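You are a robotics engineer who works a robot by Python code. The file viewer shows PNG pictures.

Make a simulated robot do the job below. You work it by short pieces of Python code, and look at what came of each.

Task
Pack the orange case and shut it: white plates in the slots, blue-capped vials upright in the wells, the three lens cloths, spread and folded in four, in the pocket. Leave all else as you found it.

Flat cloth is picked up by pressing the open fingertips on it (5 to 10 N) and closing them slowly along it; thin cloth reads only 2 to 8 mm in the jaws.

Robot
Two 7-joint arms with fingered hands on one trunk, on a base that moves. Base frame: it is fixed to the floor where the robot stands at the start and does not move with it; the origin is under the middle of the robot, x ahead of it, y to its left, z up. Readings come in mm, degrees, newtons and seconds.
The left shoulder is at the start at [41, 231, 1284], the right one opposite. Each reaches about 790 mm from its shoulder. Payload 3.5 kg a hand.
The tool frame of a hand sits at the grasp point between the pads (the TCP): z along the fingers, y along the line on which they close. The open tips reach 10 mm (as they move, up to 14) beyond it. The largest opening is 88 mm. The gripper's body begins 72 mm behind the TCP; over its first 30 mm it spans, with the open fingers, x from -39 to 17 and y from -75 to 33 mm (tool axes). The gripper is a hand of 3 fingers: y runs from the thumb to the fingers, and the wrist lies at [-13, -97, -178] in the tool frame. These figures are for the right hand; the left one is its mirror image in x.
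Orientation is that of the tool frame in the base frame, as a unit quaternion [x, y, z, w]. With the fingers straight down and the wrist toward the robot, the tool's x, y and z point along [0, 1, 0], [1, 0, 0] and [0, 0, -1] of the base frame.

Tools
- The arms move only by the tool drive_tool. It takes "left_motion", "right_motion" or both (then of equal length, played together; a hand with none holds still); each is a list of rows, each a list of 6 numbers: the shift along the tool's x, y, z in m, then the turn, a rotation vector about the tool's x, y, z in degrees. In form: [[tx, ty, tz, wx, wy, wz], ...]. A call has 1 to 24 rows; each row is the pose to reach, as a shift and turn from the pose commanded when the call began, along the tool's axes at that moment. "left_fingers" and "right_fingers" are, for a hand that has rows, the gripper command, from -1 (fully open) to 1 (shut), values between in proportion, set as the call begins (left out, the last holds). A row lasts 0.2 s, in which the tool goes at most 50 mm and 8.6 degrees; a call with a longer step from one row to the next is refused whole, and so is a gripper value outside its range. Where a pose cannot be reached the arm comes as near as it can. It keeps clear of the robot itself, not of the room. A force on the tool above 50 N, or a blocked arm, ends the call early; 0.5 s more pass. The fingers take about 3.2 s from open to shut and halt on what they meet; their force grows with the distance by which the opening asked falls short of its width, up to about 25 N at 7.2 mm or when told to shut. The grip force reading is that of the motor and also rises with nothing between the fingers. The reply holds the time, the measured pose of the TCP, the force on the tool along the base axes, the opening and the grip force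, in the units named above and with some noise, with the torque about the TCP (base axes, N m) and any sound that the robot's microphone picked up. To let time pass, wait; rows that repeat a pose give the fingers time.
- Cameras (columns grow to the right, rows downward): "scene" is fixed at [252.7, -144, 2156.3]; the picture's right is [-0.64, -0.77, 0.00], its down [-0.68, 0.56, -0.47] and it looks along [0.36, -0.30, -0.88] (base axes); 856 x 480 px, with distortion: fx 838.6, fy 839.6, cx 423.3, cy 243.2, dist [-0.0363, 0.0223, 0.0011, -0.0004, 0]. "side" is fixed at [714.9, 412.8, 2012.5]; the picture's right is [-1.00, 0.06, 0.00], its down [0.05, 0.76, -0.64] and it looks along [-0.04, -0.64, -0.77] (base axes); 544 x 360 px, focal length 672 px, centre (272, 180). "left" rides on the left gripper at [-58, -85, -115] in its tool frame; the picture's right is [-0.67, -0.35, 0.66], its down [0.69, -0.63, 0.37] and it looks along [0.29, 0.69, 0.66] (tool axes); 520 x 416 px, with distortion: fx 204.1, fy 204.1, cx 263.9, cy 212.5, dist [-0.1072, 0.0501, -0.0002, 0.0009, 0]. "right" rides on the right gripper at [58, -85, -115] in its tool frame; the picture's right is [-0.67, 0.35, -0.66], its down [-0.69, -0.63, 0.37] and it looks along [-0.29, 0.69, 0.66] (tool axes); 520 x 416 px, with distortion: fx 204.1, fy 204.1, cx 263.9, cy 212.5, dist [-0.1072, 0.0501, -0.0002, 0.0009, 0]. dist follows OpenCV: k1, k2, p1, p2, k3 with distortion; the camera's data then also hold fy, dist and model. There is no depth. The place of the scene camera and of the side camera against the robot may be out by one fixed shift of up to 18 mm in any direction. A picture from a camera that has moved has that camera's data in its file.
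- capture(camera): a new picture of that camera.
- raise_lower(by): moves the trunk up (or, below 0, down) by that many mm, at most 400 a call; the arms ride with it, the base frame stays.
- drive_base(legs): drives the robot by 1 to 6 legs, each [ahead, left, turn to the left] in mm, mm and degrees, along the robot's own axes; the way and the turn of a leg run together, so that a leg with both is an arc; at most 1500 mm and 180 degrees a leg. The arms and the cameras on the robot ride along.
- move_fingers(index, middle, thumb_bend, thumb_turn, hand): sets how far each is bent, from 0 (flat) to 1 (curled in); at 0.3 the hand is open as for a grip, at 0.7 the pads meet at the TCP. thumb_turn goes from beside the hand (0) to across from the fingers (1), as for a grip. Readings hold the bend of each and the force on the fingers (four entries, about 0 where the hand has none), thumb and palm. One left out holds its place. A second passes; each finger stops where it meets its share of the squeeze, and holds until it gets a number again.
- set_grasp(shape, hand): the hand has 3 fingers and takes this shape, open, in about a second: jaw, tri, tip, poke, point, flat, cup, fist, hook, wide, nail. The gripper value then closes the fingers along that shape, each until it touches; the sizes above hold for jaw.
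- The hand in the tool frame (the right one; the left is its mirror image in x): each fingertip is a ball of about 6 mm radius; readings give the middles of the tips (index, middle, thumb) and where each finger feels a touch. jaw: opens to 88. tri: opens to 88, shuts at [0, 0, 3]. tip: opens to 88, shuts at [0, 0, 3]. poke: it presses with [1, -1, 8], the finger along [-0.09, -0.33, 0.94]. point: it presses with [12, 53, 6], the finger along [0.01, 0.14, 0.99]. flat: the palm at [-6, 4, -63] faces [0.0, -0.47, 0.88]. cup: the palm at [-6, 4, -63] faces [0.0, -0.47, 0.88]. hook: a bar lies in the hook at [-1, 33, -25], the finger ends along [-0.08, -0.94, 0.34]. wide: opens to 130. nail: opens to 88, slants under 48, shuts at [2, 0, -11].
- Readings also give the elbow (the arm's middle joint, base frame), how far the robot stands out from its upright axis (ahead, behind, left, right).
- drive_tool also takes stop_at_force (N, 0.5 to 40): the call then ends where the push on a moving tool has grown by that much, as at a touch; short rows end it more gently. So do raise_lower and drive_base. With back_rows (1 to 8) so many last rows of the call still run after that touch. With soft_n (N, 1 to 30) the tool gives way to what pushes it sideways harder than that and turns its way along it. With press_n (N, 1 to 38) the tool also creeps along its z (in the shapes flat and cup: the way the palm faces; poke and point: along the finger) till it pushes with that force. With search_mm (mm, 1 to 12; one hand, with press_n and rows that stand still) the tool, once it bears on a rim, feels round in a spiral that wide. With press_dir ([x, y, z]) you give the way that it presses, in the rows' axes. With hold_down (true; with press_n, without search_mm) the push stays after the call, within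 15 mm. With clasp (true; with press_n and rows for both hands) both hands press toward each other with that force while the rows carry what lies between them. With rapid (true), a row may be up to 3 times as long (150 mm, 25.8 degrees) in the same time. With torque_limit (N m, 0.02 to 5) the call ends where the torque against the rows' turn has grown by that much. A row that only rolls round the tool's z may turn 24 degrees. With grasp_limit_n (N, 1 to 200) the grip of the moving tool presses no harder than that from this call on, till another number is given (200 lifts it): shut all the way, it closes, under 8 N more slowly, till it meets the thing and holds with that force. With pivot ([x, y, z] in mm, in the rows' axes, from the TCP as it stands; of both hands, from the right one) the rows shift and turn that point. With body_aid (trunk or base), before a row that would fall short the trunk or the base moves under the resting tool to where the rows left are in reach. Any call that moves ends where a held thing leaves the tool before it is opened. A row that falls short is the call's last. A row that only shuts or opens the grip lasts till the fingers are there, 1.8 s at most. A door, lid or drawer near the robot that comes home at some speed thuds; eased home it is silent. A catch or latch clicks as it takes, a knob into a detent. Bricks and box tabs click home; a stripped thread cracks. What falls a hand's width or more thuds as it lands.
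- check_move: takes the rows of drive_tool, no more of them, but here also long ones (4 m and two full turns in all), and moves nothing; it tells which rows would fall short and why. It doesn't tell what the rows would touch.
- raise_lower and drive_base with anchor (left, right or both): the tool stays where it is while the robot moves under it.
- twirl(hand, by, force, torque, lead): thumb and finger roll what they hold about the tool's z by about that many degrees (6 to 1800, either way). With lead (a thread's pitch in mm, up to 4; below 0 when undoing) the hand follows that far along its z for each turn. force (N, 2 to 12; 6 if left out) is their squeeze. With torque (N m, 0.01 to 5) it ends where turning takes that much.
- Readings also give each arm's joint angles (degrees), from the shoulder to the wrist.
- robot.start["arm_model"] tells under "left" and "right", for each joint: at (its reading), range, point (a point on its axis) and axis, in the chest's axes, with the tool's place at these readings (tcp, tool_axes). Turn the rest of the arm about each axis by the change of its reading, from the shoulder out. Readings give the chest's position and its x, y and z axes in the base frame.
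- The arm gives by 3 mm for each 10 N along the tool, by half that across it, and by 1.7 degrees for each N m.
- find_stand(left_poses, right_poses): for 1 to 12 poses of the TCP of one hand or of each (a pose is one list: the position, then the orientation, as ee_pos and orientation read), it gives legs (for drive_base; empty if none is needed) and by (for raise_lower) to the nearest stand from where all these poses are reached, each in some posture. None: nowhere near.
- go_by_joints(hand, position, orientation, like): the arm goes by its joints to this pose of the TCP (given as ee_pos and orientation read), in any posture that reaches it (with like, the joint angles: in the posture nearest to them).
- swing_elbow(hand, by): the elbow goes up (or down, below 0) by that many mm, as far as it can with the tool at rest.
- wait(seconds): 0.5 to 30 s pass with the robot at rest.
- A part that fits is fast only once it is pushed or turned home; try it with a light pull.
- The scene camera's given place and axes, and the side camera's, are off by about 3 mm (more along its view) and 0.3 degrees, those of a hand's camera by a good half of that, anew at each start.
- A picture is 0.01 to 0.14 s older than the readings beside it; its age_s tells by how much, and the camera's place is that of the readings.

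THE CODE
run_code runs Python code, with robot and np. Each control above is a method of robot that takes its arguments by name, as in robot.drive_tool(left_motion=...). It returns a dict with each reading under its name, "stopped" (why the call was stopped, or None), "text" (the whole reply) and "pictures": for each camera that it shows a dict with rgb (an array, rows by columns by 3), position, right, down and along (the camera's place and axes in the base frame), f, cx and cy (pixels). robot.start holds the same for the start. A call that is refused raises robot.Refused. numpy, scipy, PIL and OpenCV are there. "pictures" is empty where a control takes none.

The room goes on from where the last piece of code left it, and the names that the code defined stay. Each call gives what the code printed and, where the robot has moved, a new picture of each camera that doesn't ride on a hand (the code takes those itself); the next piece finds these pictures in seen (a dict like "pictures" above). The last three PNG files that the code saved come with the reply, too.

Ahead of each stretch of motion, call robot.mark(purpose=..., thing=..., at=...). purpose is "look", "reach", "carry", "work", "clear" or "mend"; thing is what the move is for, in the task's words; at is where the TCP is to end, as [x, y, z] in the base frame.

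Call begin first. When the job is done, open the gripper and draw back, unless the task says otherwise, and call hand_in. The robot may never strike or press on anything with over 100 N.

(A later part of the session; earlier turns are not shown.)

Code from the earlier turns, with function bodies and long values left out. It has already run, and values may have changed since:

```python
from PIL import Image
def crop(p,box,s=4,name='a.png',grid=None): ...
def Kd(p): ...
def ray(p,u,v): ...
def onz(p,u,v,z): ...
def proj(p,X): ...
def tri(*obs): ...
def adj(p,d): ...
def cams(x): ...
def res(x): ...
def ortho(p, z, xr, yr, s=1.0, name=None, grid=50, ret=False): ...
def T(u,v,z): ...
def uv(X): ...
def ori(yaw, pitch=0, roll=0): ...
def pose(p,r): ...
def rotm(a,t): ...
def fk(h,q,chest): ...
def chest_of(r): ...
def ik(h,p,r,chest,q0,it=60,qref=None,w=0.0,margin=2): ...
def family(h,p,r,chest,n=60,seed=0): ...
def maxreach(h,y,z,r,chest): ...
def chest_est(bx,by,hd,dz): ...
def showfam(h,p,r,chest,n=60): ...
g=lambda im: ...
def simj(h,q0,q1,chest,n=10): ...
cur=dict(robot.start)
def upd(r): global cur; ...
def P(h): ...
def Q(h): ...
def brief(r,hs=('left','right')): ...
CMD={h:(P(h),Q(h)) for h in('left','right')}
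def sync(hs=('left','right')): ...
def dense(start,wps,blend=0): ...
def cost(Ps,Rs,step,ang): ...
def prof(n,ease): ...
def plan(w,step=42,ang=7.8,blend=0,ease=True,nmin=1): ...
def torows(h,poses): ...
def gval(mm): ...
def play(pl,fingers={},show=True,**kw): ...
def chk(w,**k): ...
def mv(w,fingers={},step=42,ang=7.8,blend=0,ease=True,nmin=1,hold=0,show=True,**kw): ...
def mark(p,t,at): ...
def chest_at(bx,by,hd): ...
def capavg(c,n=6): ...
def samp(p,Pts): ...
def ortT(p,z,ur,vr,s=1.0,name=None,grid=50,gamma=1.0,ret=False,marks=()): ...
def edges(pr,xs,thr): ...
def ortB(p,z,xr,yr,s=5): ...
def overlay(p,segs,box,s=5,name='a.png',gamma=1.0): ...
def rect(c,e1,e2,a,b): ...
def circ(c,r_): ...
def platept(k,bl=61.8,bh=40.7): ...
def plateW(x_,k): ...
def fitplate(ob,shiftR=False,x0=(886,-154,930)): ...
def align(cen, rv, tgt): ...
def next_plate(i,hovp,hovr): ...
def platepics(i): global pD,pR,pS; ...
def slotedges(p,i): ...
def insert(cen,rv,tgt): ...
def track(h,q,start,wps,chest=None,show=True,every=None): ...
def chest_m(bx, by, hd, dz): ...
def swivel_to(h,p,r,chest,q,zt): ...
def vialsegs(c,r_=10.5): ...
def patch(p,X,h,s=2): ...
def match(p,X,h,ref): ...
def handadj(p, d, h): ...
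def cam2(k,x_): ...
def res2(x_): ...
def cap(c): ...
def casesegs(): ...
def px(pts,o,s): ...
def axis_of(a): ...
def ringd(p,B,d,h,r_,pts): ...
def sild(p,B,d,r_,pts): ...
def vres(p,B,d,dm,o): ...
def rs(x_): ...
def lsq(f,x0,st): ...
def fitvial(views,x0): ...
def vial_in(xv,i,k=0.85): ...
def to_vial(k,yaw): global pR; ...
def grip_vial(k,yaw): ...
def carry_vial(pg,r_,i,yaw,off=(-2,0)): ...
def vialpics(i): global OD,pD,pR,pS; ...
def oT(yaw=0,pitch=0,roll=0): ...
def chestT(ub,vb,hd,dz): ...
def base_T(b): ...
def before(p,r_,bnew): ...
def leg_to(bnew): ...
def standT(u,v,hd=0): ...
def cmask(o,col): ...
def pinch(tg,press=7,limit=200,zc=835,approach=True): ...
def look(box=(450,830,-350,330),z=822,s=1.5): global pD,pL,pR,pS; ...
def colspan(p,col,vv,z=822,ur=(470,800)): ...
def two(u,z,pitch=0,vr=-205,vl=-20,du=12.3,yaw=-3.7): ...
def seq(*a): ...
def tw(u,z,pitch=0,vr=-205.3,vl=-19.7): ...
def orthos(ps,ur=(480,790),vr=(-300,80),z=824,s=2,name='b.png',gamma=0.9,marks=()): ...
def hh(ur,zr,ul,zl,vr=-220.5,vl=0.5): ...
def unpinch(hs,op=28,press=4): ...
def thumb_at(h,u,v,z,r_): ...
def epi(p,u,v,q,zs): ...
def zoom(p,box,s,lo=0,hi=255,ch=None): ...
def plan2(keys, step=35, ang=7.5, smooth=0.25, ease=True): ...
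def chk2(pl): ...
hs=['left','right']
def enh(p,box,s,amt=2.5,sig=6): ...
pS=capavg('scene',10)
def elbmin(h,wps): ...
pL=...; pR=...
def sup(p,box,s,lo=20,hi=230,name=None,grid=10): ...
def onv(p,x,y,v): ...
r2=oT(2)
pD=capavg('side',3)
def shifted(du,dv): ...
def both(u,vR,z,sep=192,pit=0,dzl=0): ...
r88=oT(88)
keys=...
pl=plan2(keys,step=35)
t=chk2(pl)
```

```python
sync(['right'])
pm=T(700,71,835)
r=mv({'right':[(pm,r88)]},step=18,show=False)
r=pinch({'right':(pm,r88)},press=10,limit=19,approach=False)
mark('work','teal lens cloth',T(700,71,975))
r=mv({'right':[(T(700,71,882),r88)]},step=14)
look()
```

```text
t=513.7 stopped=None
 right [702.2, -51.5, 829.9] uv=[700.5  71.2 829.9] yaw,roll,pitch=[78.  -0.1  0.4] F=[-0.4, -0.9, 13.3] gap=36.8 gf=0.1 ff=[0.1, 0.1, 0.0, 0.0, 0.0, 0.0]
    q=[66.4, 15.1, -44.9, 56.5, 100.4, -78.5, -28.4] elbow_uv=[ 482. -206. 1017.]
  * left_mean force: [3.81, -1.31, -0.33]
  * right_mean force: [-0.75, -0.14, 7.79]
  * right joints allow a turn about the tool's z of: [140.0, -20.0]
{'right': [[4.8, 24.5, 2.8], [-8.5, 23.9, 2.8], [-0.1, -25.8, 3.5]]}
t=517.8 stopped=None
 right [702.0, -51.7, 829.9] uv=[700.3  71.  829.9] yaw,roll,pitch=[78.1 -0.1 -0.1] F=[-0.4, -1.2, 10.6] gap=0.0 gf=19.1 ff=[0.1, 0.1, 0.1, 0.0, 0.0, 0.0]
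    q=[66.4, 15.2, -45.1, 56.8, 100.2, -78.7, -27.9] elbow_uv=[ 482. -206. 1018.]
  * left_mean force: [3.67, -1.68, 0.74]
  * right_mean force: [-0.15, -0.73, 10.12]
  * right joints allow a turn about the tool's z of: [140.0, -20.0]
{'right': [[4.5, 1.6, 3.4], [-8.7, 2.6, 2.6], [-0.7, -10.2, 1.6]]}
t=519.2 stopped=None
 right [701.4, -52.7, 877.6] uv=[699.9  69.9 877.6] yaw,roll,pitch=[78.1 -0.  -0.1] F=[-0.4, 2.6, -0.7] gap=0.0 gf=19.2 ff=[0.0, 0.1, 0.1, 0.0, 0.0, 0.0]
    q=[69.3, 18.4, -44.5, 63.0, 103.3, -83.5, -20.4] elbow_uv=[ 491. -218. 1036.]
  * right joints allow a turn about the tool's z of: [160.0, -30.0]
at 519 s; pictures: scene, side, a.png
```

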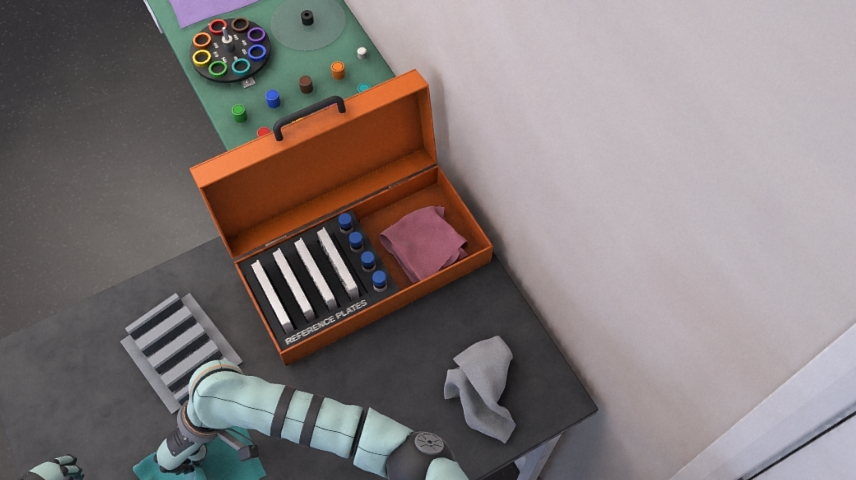

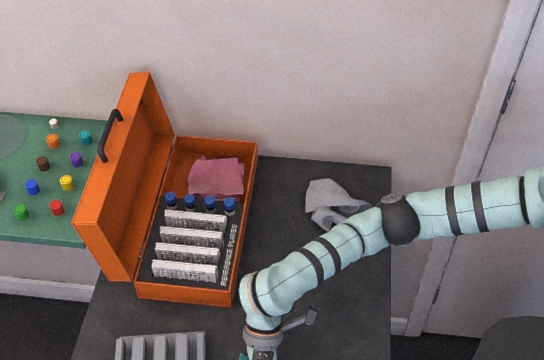

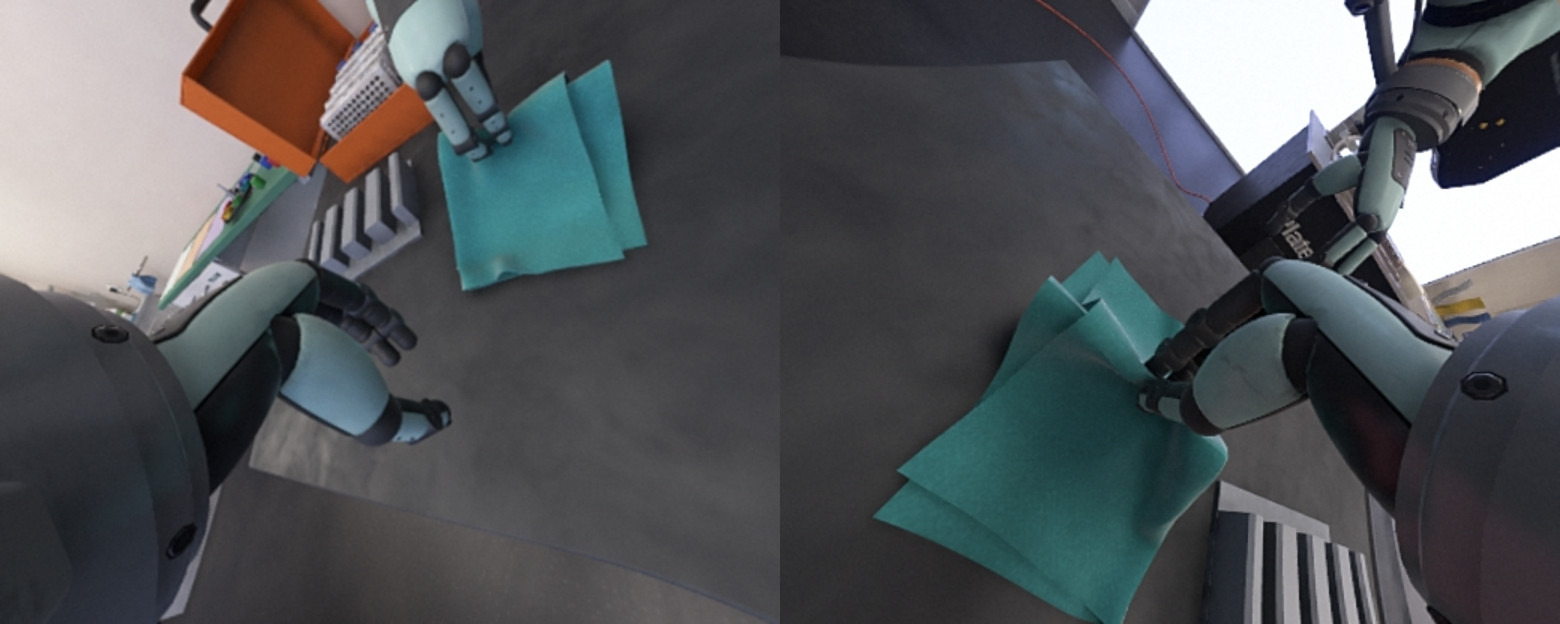

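```python
sync(['right'])
r=mv({'right':[(T(700,70,930),r88),(T(690,55,985),oT(82))]},step=22,blend=10)
look()
ch=chest_of(cur);q0=np.array(cur['right_joint angles']);ez=uv(cur['right_elbow'])[2]
b0=uv(np.r_[cur['robot x, y, heading'][:2],0]);du=240-b0[0];print(b0,du)
wps=[(T(670,-130,1005),oT(50)),(T(668,-320,1008),oT(18)),(T(765-du,-430,1008),r2)]
for dz in (0,-40,-70,-100):
    q=swivel_to('right',*CMD['right'],ch,q0,ez+dz)
    print('dz',dz,q.round(),uv(fk('right',q,ch)[2][3]).round())
    q=track('right',q,CMD['right'],wps,ch)
```

```text
t=521.2 stopped=None
 right [689.2, -65.2, 984.7] uv=[690.1  55.5 984.7] yaw,roll,pitch=[72.1 -0.2  0.3] F=[-1.2, 2.2, -2.7] gap=0.0 gf=19.0 ff=[0.0, 0.0, 0.0, 0.0, 0.1, 0.0]
    q=[75.8, 27.5, -43.5, 77.4, 108.9, -89.6, -0.1] elbow_uv=[ 505. -253. 1084.]
  * right joints allow a turn about the tool's z of: [150.0, -50.0]
[144.4  31.3   0. ] 95.6
dz 0 [ 76.  27. -43.  77. 109. -90.  -1.] [ 508. -251. 1083.]
[ 670. -130. 1005.] q [ 61.  59. -36. 106. 104. -85.  27.] err 0.1 el [ 429. -411. 1097.] wr [ 617. -212. 1183.]
[ 668. -320. 1008.] q [ 43.  82. -24. 106. 100. -75.  36.] err 0.2 el [ 325. -487. 1141.] wr [ 580. -362. 1186.]
[ 669. -430. 1008.] q [ 34.  90. -21.  96. 101. -69.  36.] err 0.2 el [ 291. -498. 1164.] wr [ 573. -446. 1186.]
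min elbow v -497.8
dz -40 [  70.   18.  -28.   76.  102. -105.    3.] [ 497. -220. 1044.]
[ 670. -130. 1005.] q [  53.   45.  -19.  105.  102. -105.   31.] err 0.2 el [ 434. -374. 1033.] wr [ 617. -212. 1183.]
[ 668. -320. 1008.] q [  35.   62.   -1.  105.   97. -101.   40.] err 0.1 el [ 346. -456. 1049.] wr [ 580. -362. 1186.]
[ 669. -430. 1008.] q [ 29.  66.   7.  96.  93. -99.  39.] err 0.1 el [ 317. -473. 1058.] wr [ 573. -446. 1186.]
min elbow v -472.9
dz -70 [  66.    8.  -13.   76.   95. -120.    5.] [ 483. -179. 1016.]
[ 670. -130. 1005.] q [  50.   31.   -5.  105.  101. -126.   35.] err 0.1 el [ 437. -319.  986.] wr [ 617. -212. 1183.]
[ 668. -320. 1008.] q [  37.   44.   12.  106.   96. -125.   43.] err 0.1 el [ 375. -400.  988.] wr [ 580. -362. 1186.]
[ 669. -430. 1008.] q [  35.   48.   22.   96.   88. -122.   39.] err 0.2 el [ 358. -419.  997.] wr [ 573. -446. 1186.]
min elbow v -419.0
dz -100 [  65.   -5.    3.   76.   87. -136.    6.] [ 464. -125. 1004.]
[ 670. -130. 1005.] q [  50.   16.    7.  105.  103. -149.   41.] err 0.1 el [ 440. -251.  960.] wr [ 617. -212. 1183.]
[ 668. -320. 1008.] q [  43.   28.   24.  106.   96. -148.   46.] err 0.2 el [ 407. -329.  958.] wr [ 580. -362. 1186.]
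[ 669. -430. 1008.] q [  44.   32.   35.   97.   81. -141.   36.] err 0.2 el [ 405. -352.  972.] wr [ 573. -446. 1186.]
min elbow v -351.8
at 522 s; pictures: scene, side, a.png
```

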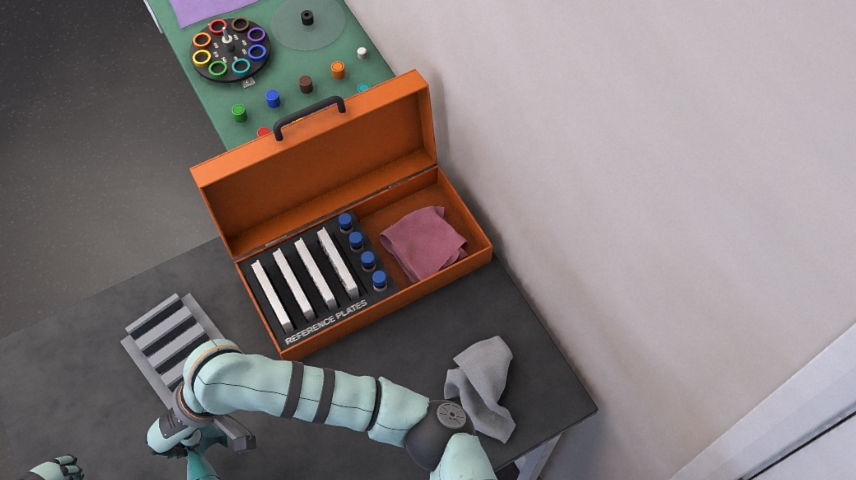

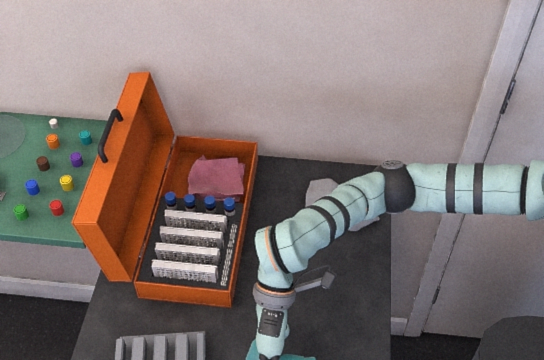

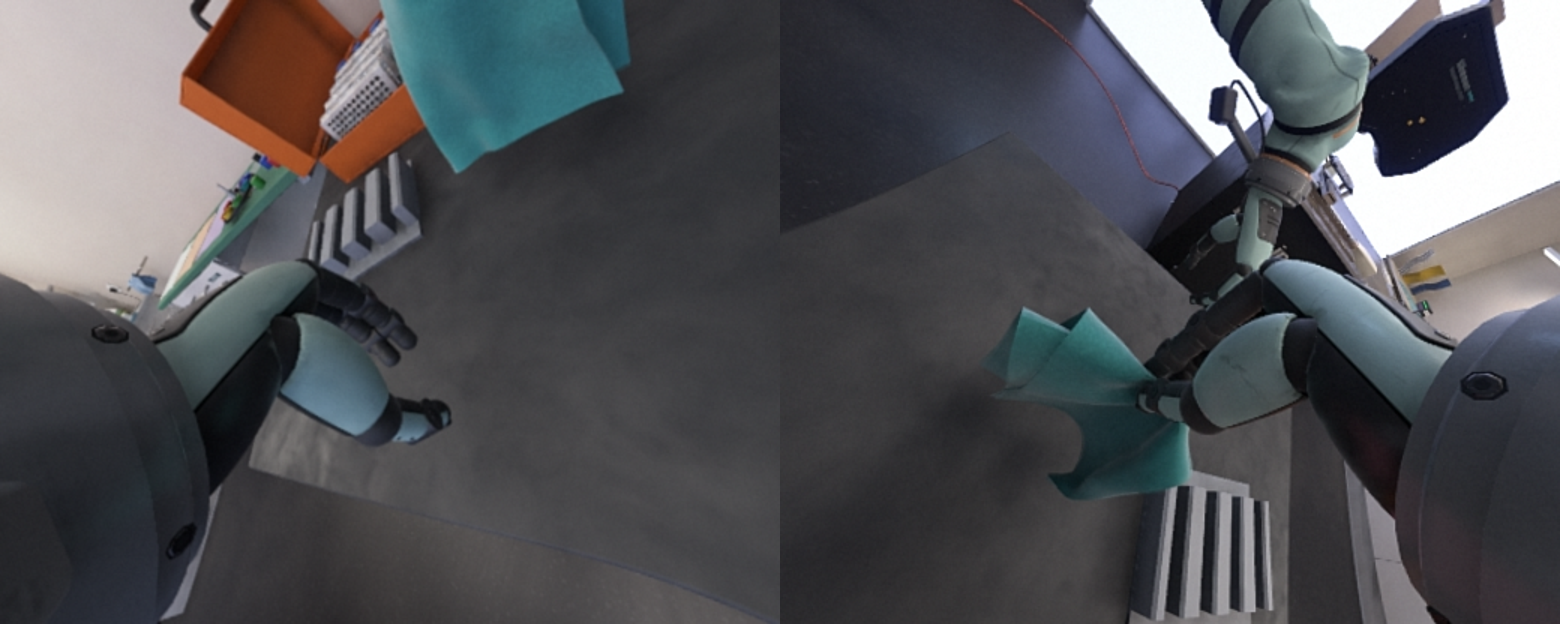

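```python
mark('carry','teal lens cloth',T(765,-435,1005))
r=upd(robot.swing_elbow(hand='right',by=-62));brief(r,['right'])
wps=[(T(670,-130,1005),oT(50)),(T(668,-320,1008),oT(18)),(T(669,-435,1008),r2)]
em=elbmin('right',wps);print(em,chk({'right':wps},blend=40))
if em>-456:
    r=mv({'right':wps},step=38,ang=6.5,blend=40)
    if not r['stopped']:
        r=upd(robot.drive_base(legs=[[95,0,0]]));sync(hs);brief(r);print(r['robot x, y, heading'])
look()
a=crop(pS,(400,220,520,340),7,None,10);b=crop(pD,(230,100,330,220),7,None,10)
im=Image.new('RGB',(1540,840));im.paste(a,(0,0));im.paste(b,(840,0));im.save('b.png')
```

```text
t=522.9 stopped=None
 right [689.0, -65.3, 984.4] uv=[689.9  55.3 984.4] yaw,roll,pitch=[72.1 -0.1  0.2] F=[-0.8, 1.5, -0.2] gap=0.0 gf=18.9 ff=[0.1, 0.1, 0.1, 0.0, 0.0, 0.0]
    q=[67.0, 12.2, -19.4, 76.9, 98.0, -113.8, 4.9] elbow_uv=[ 486. -199. 1025.]
-442.2 every row is in reach
t=527.2 stopped=None
 right [583.9, -544.9, 1005.8] uv=[ 669.7 -435.2 1005.8] yaw,roll,pitch=[-7.7  0.2 -0.1] F=[0.4, 2.3, 0.3] gap=0.0 gf=18.3 ff=[0.0, 0.0, 0.0, 0.0, 0.1, 0.0]
    q=[32.4, 54.4, 17.0, 95.6, 90.2, -114.2, 39.0] elbow_uv=[ 340. -444. 1014.]
  * right joints allow a turn about the tool's z of: [90.0, -90.0]
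t=529.0 stopped=None
 left [868.4, 93.5, 900.9] uv=[839.  242.9 900.9] yaw,roll,pitch=[-65.2   0.1   0. ] F=[1.8, 1.3, -0.3] gap=32.0 gf=0.0 ff=[0.0, 0.1, 0.1, 0.0, 0.1, 0.1]
    q=[61.7, 54.2, -47.4, 78.2, 108.5, -68.9, -9.3] elbow_uv=[ 531.  455. 1079.]
 right [676.2, -561.4, 1006.1] uv=[ 763.4 -435.5 1006.1] yaw,roll,pitch=[-7.9  0.2 -0. ] F=[-0.4, 1.4, 0.5] gap=0.0 gf=19.0 ff=[0.0, 0.1, 0.0, 0.0, 0.0, 0.0]
    q=[32.3, 54.5, 17.1, 95.8, 90.3, -114.3, 39.1] elbow_uv=[ 434. -444. 1014.]
[245.1, -13.4, -9.7]
at 530 s; pictures: scene, side, a.png, b.png
```

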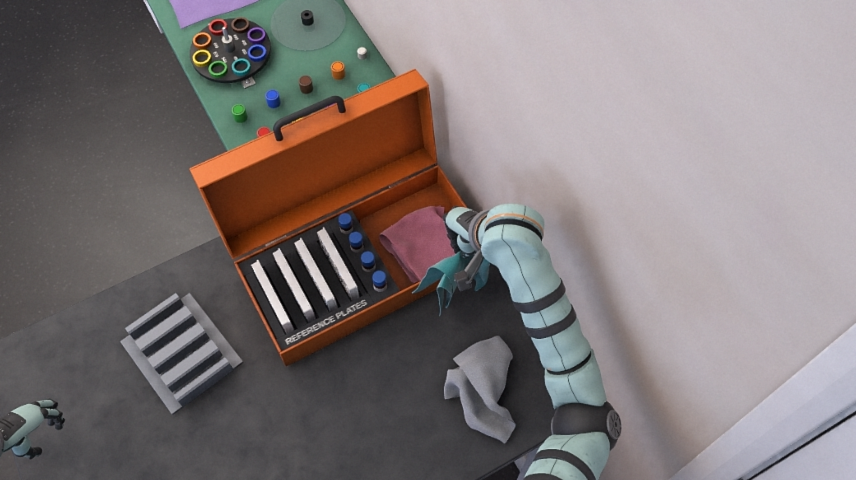

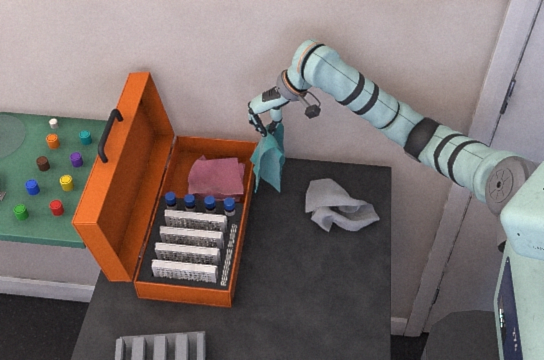

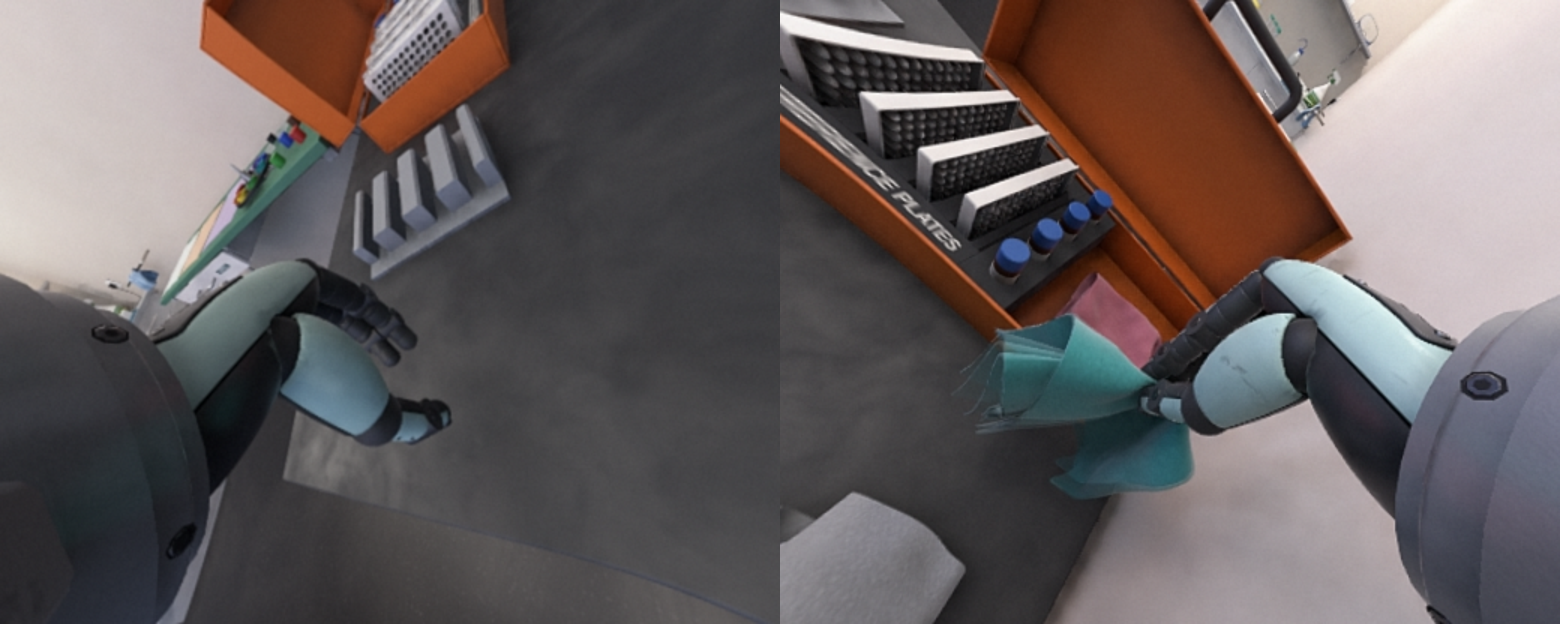

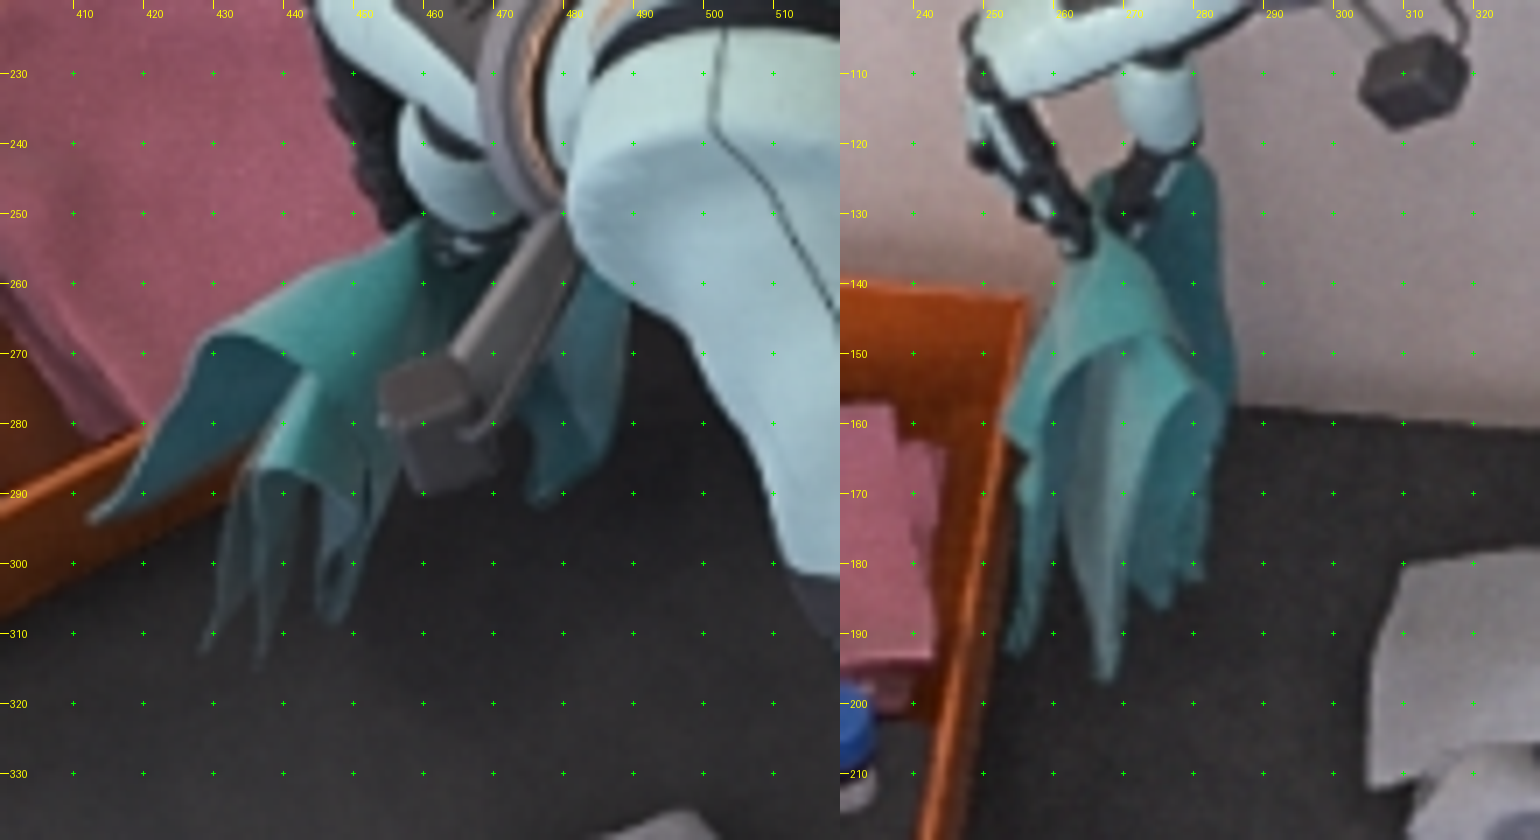

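```python
mark('carry','teal lens cloth',T(922,-437,858))
wp1=[(T(756,-437,950),r2),(T(790,-437,920),r2),(T(835,-437,908),r2),(T(866,-437,903),r2)]
print(chk({'right':wp1},blend=12),elbmin('right',wp1))
r=mv({'right':wp1},step=17,blend=12)
look()
a=crop(pS,(360,170,520,320),5,None,10);b=crop(pD,(160,90,320,240),5,None,10)
im=Image.new('RGB',(1600,750));im.paste(a,(0,0));im.paste(b,(800,0));im.save('b.png')
```

```text
every row is in reach -441.7
t=532.6 stopped=None
 right [776.9, -580.2, 903.0] uv=[ 865.8 -436.5  903. ] yaw,roll,pitch=[-7.9  0.3 -0.2] F=[-1.2, 1.5, -0.4] gap=0.0 gf=19.2 ff=[0.0, 0.1, 0.1, 0.0, 0.0, 0.0]
    q=[45.1, 42.5, 9.3, 64.6, 66.4, -89.3, 13.5] elbow_uv=[ 498. -385. 1005.]
  * right joints allow a turn about the tool's z of: [100.0, -40.0]
at 533 s; pictures: scene, side, a.png, b.png
```

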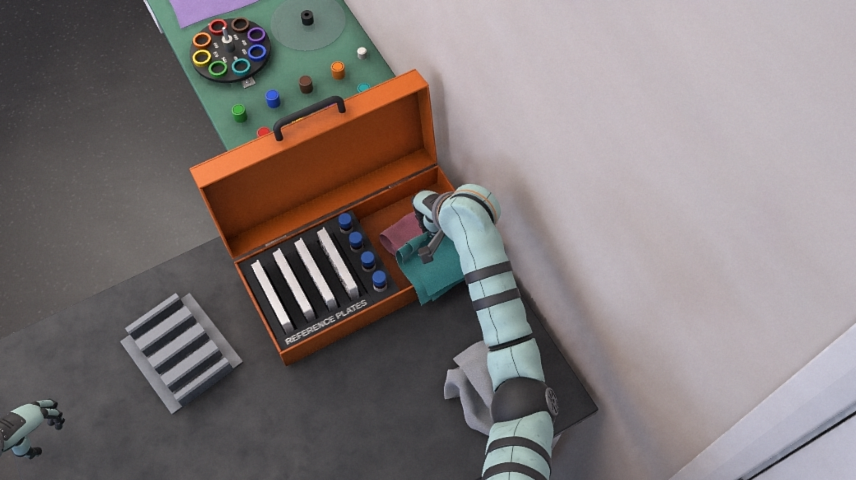

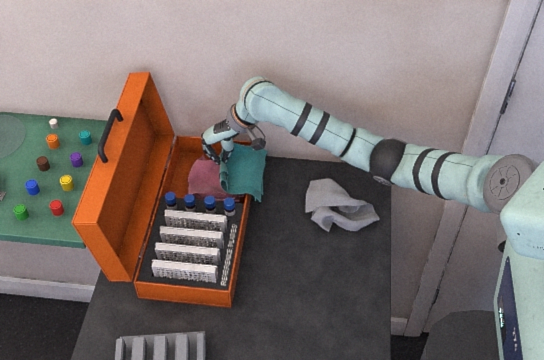

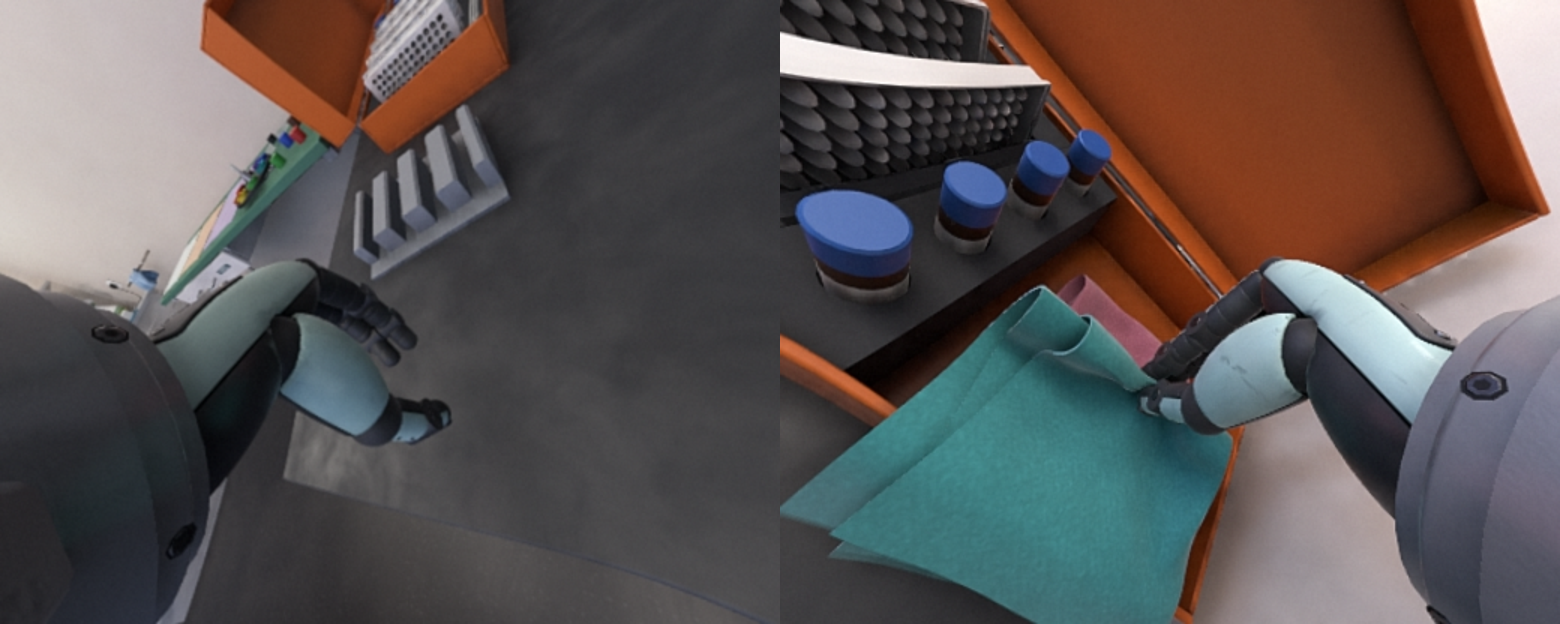

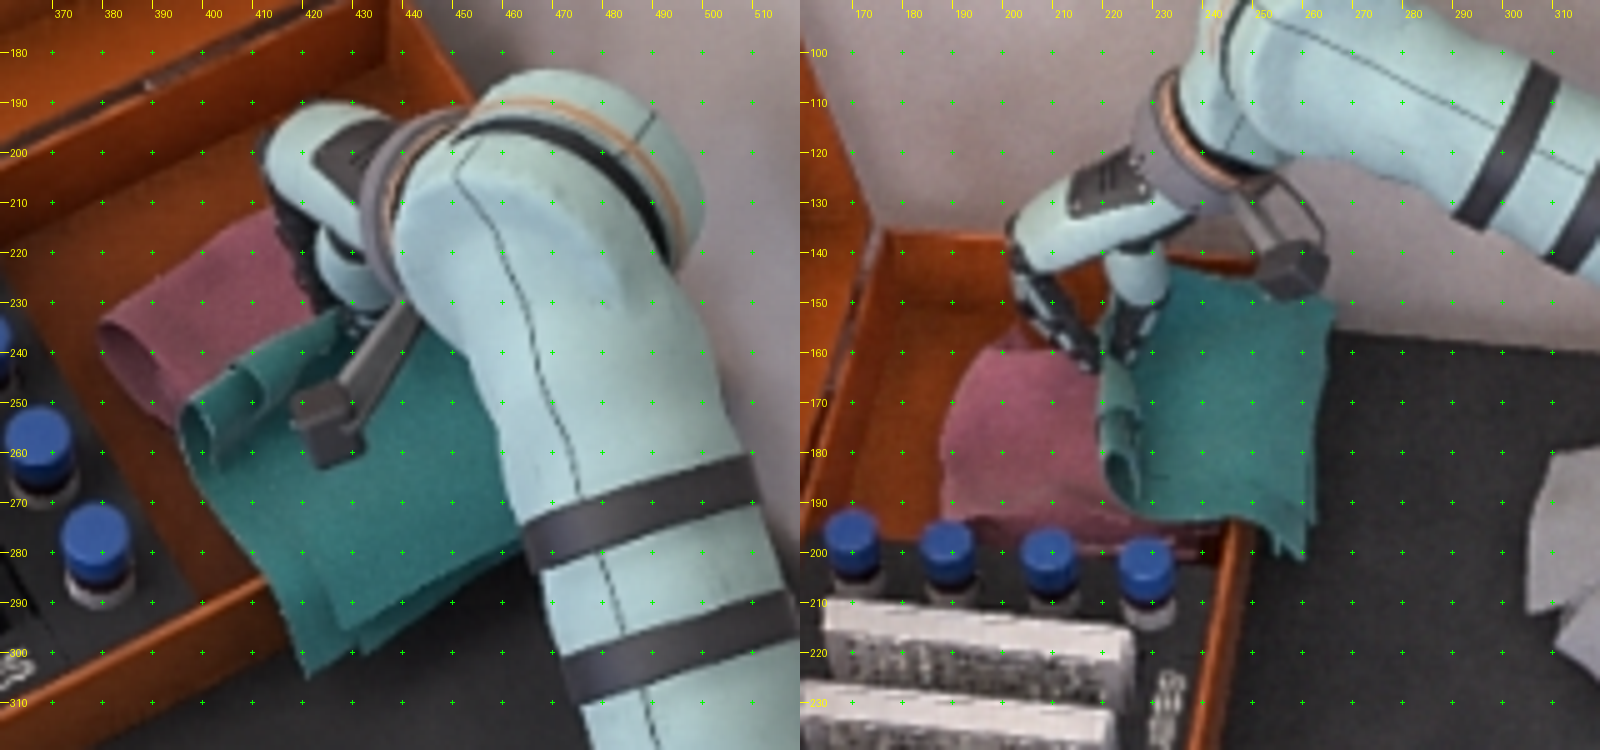

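```python
wp2=[(T(895,-435,895),r2),(T(918,-435,875),r2),(T(921,-435,858),r2)]
print(chk({'right':wp2},blend=8))
r=mv({'right':wp2},step=14,blend=8)
look()
orthos([pR,pS,pD],(780,990),(-530,-330),845,3)
```

```text
every row is in reach
t=535.0 stopped=None
 right [832.2, -588.6, 857.1] uv=[ 921.8 -435.1  857.1] yaw,roll,pitch=[-7.7 -0.2 -0.2] F=[-1.1, 1.8, -1.2] gap=0.0 gf=18.8 ff=[0.0, 0.1, 0.1, 0.0, 0.0, 0.0]
    q=[60.6, 39.0, 4.2, 31.2, 58.6, -68.1, -6.0] elbow_uv=[ 554. -348. 1052.]
  * right joints allow a turn about the tool's z of: [60.0, 0.0]
at 535 s; pictures: scene, side, a.png, b.png
```

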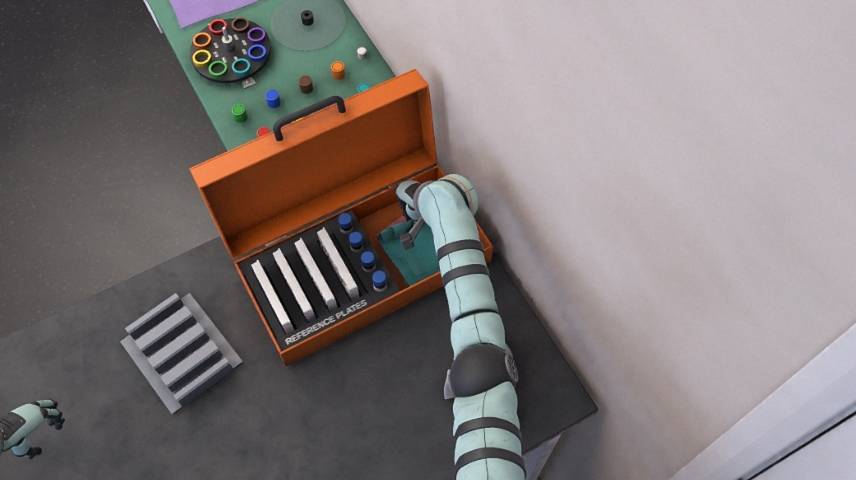

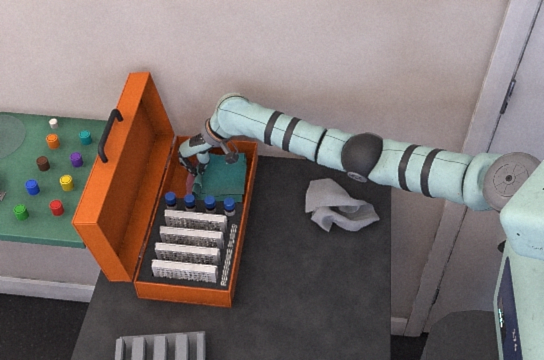

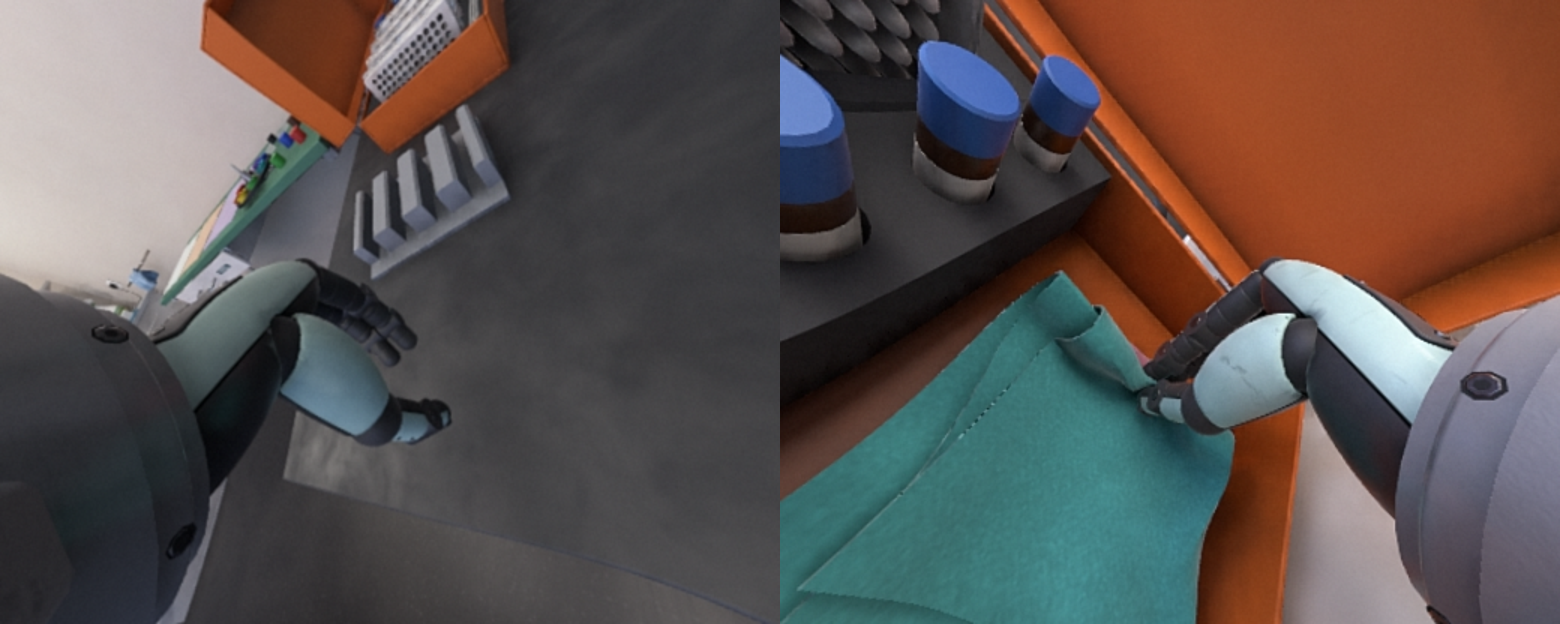

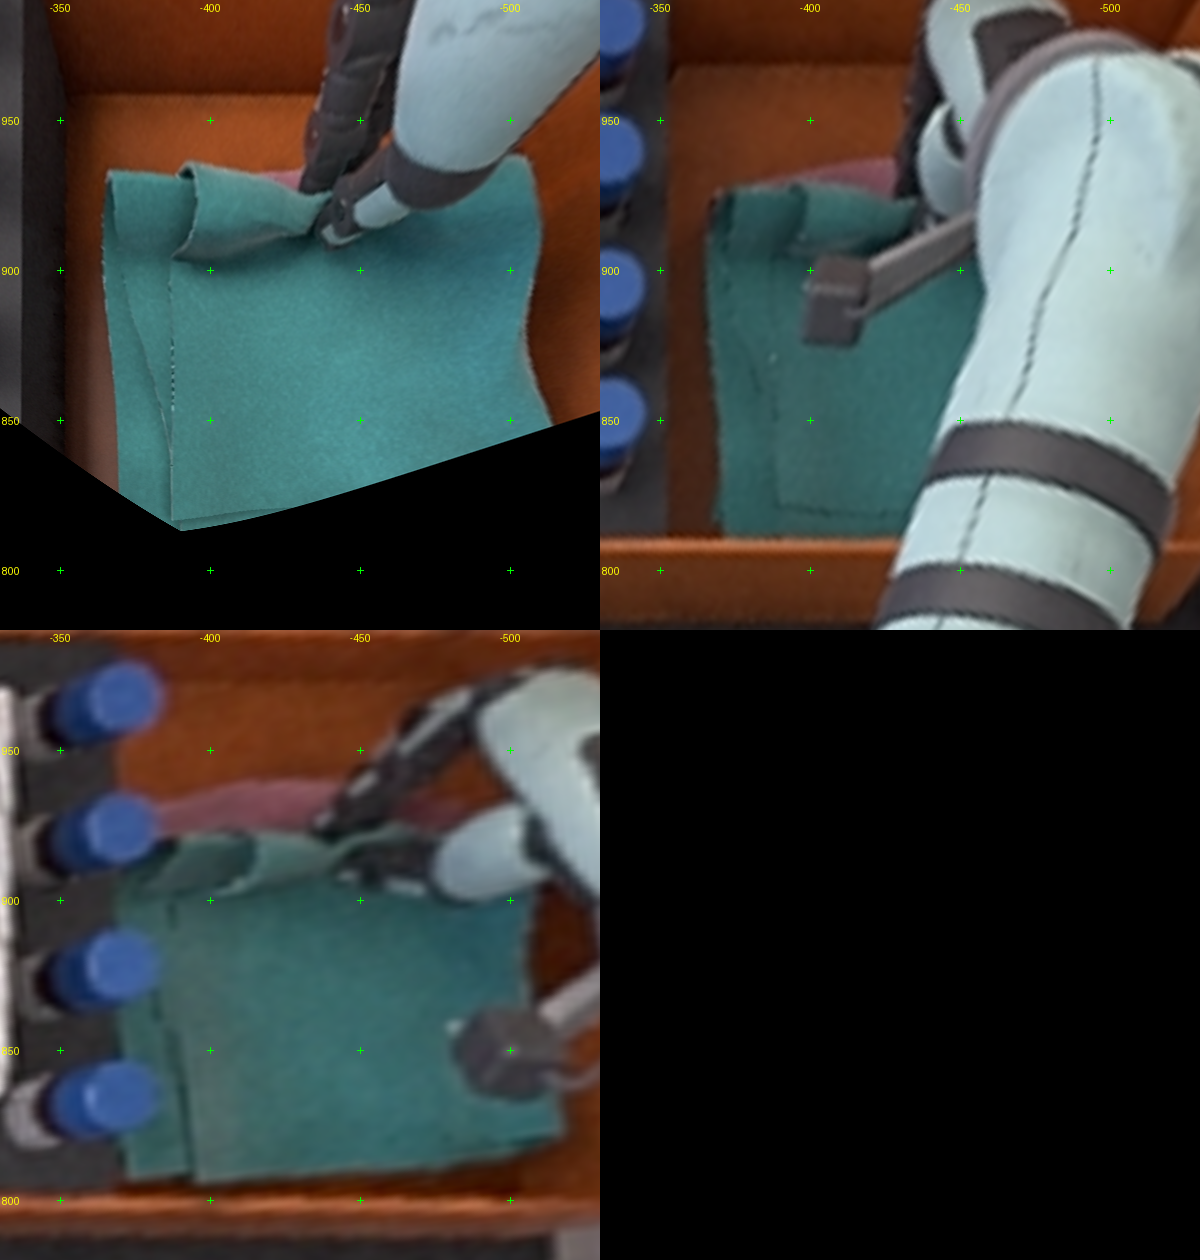

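```python
mark('clear','teal lens cloth',T(870,-440,925))
r=play({'right':[CMD['right']]*6},{'right':gval(32)},show=False)
w={'right':[(T(922,-435,890),r2),(T(865,-440,925),r2)]}
r=mv(w,step=22,blend=8)
look()
orthos([pR,pS,pD],(780,990),(-530,-330),845,3)
```

```text
t=538.6 stopped=None
 right [775.9, -583.4, 925.0] uv=[ 865.4 -439.8  925. ] yaw,roll,pitch=[-7.7 -0.2 -0.2] F=[0.1, 0.0, -1.6] gap=33.2 gf=0.1 ff=[0.0, 0.0, 0.0, 0.1, 0.0, 0.1]
    q=[46.4, 43.5, 9.9, 65.7, 67.5, -92.8, 15.1] elbow_uv=[ 502. -388. 1013.]
  * right joints allow a turn about the tool's z of: [110.0, -40.0]
at 539 s; pictures: scene, side, a.png, b.png
```

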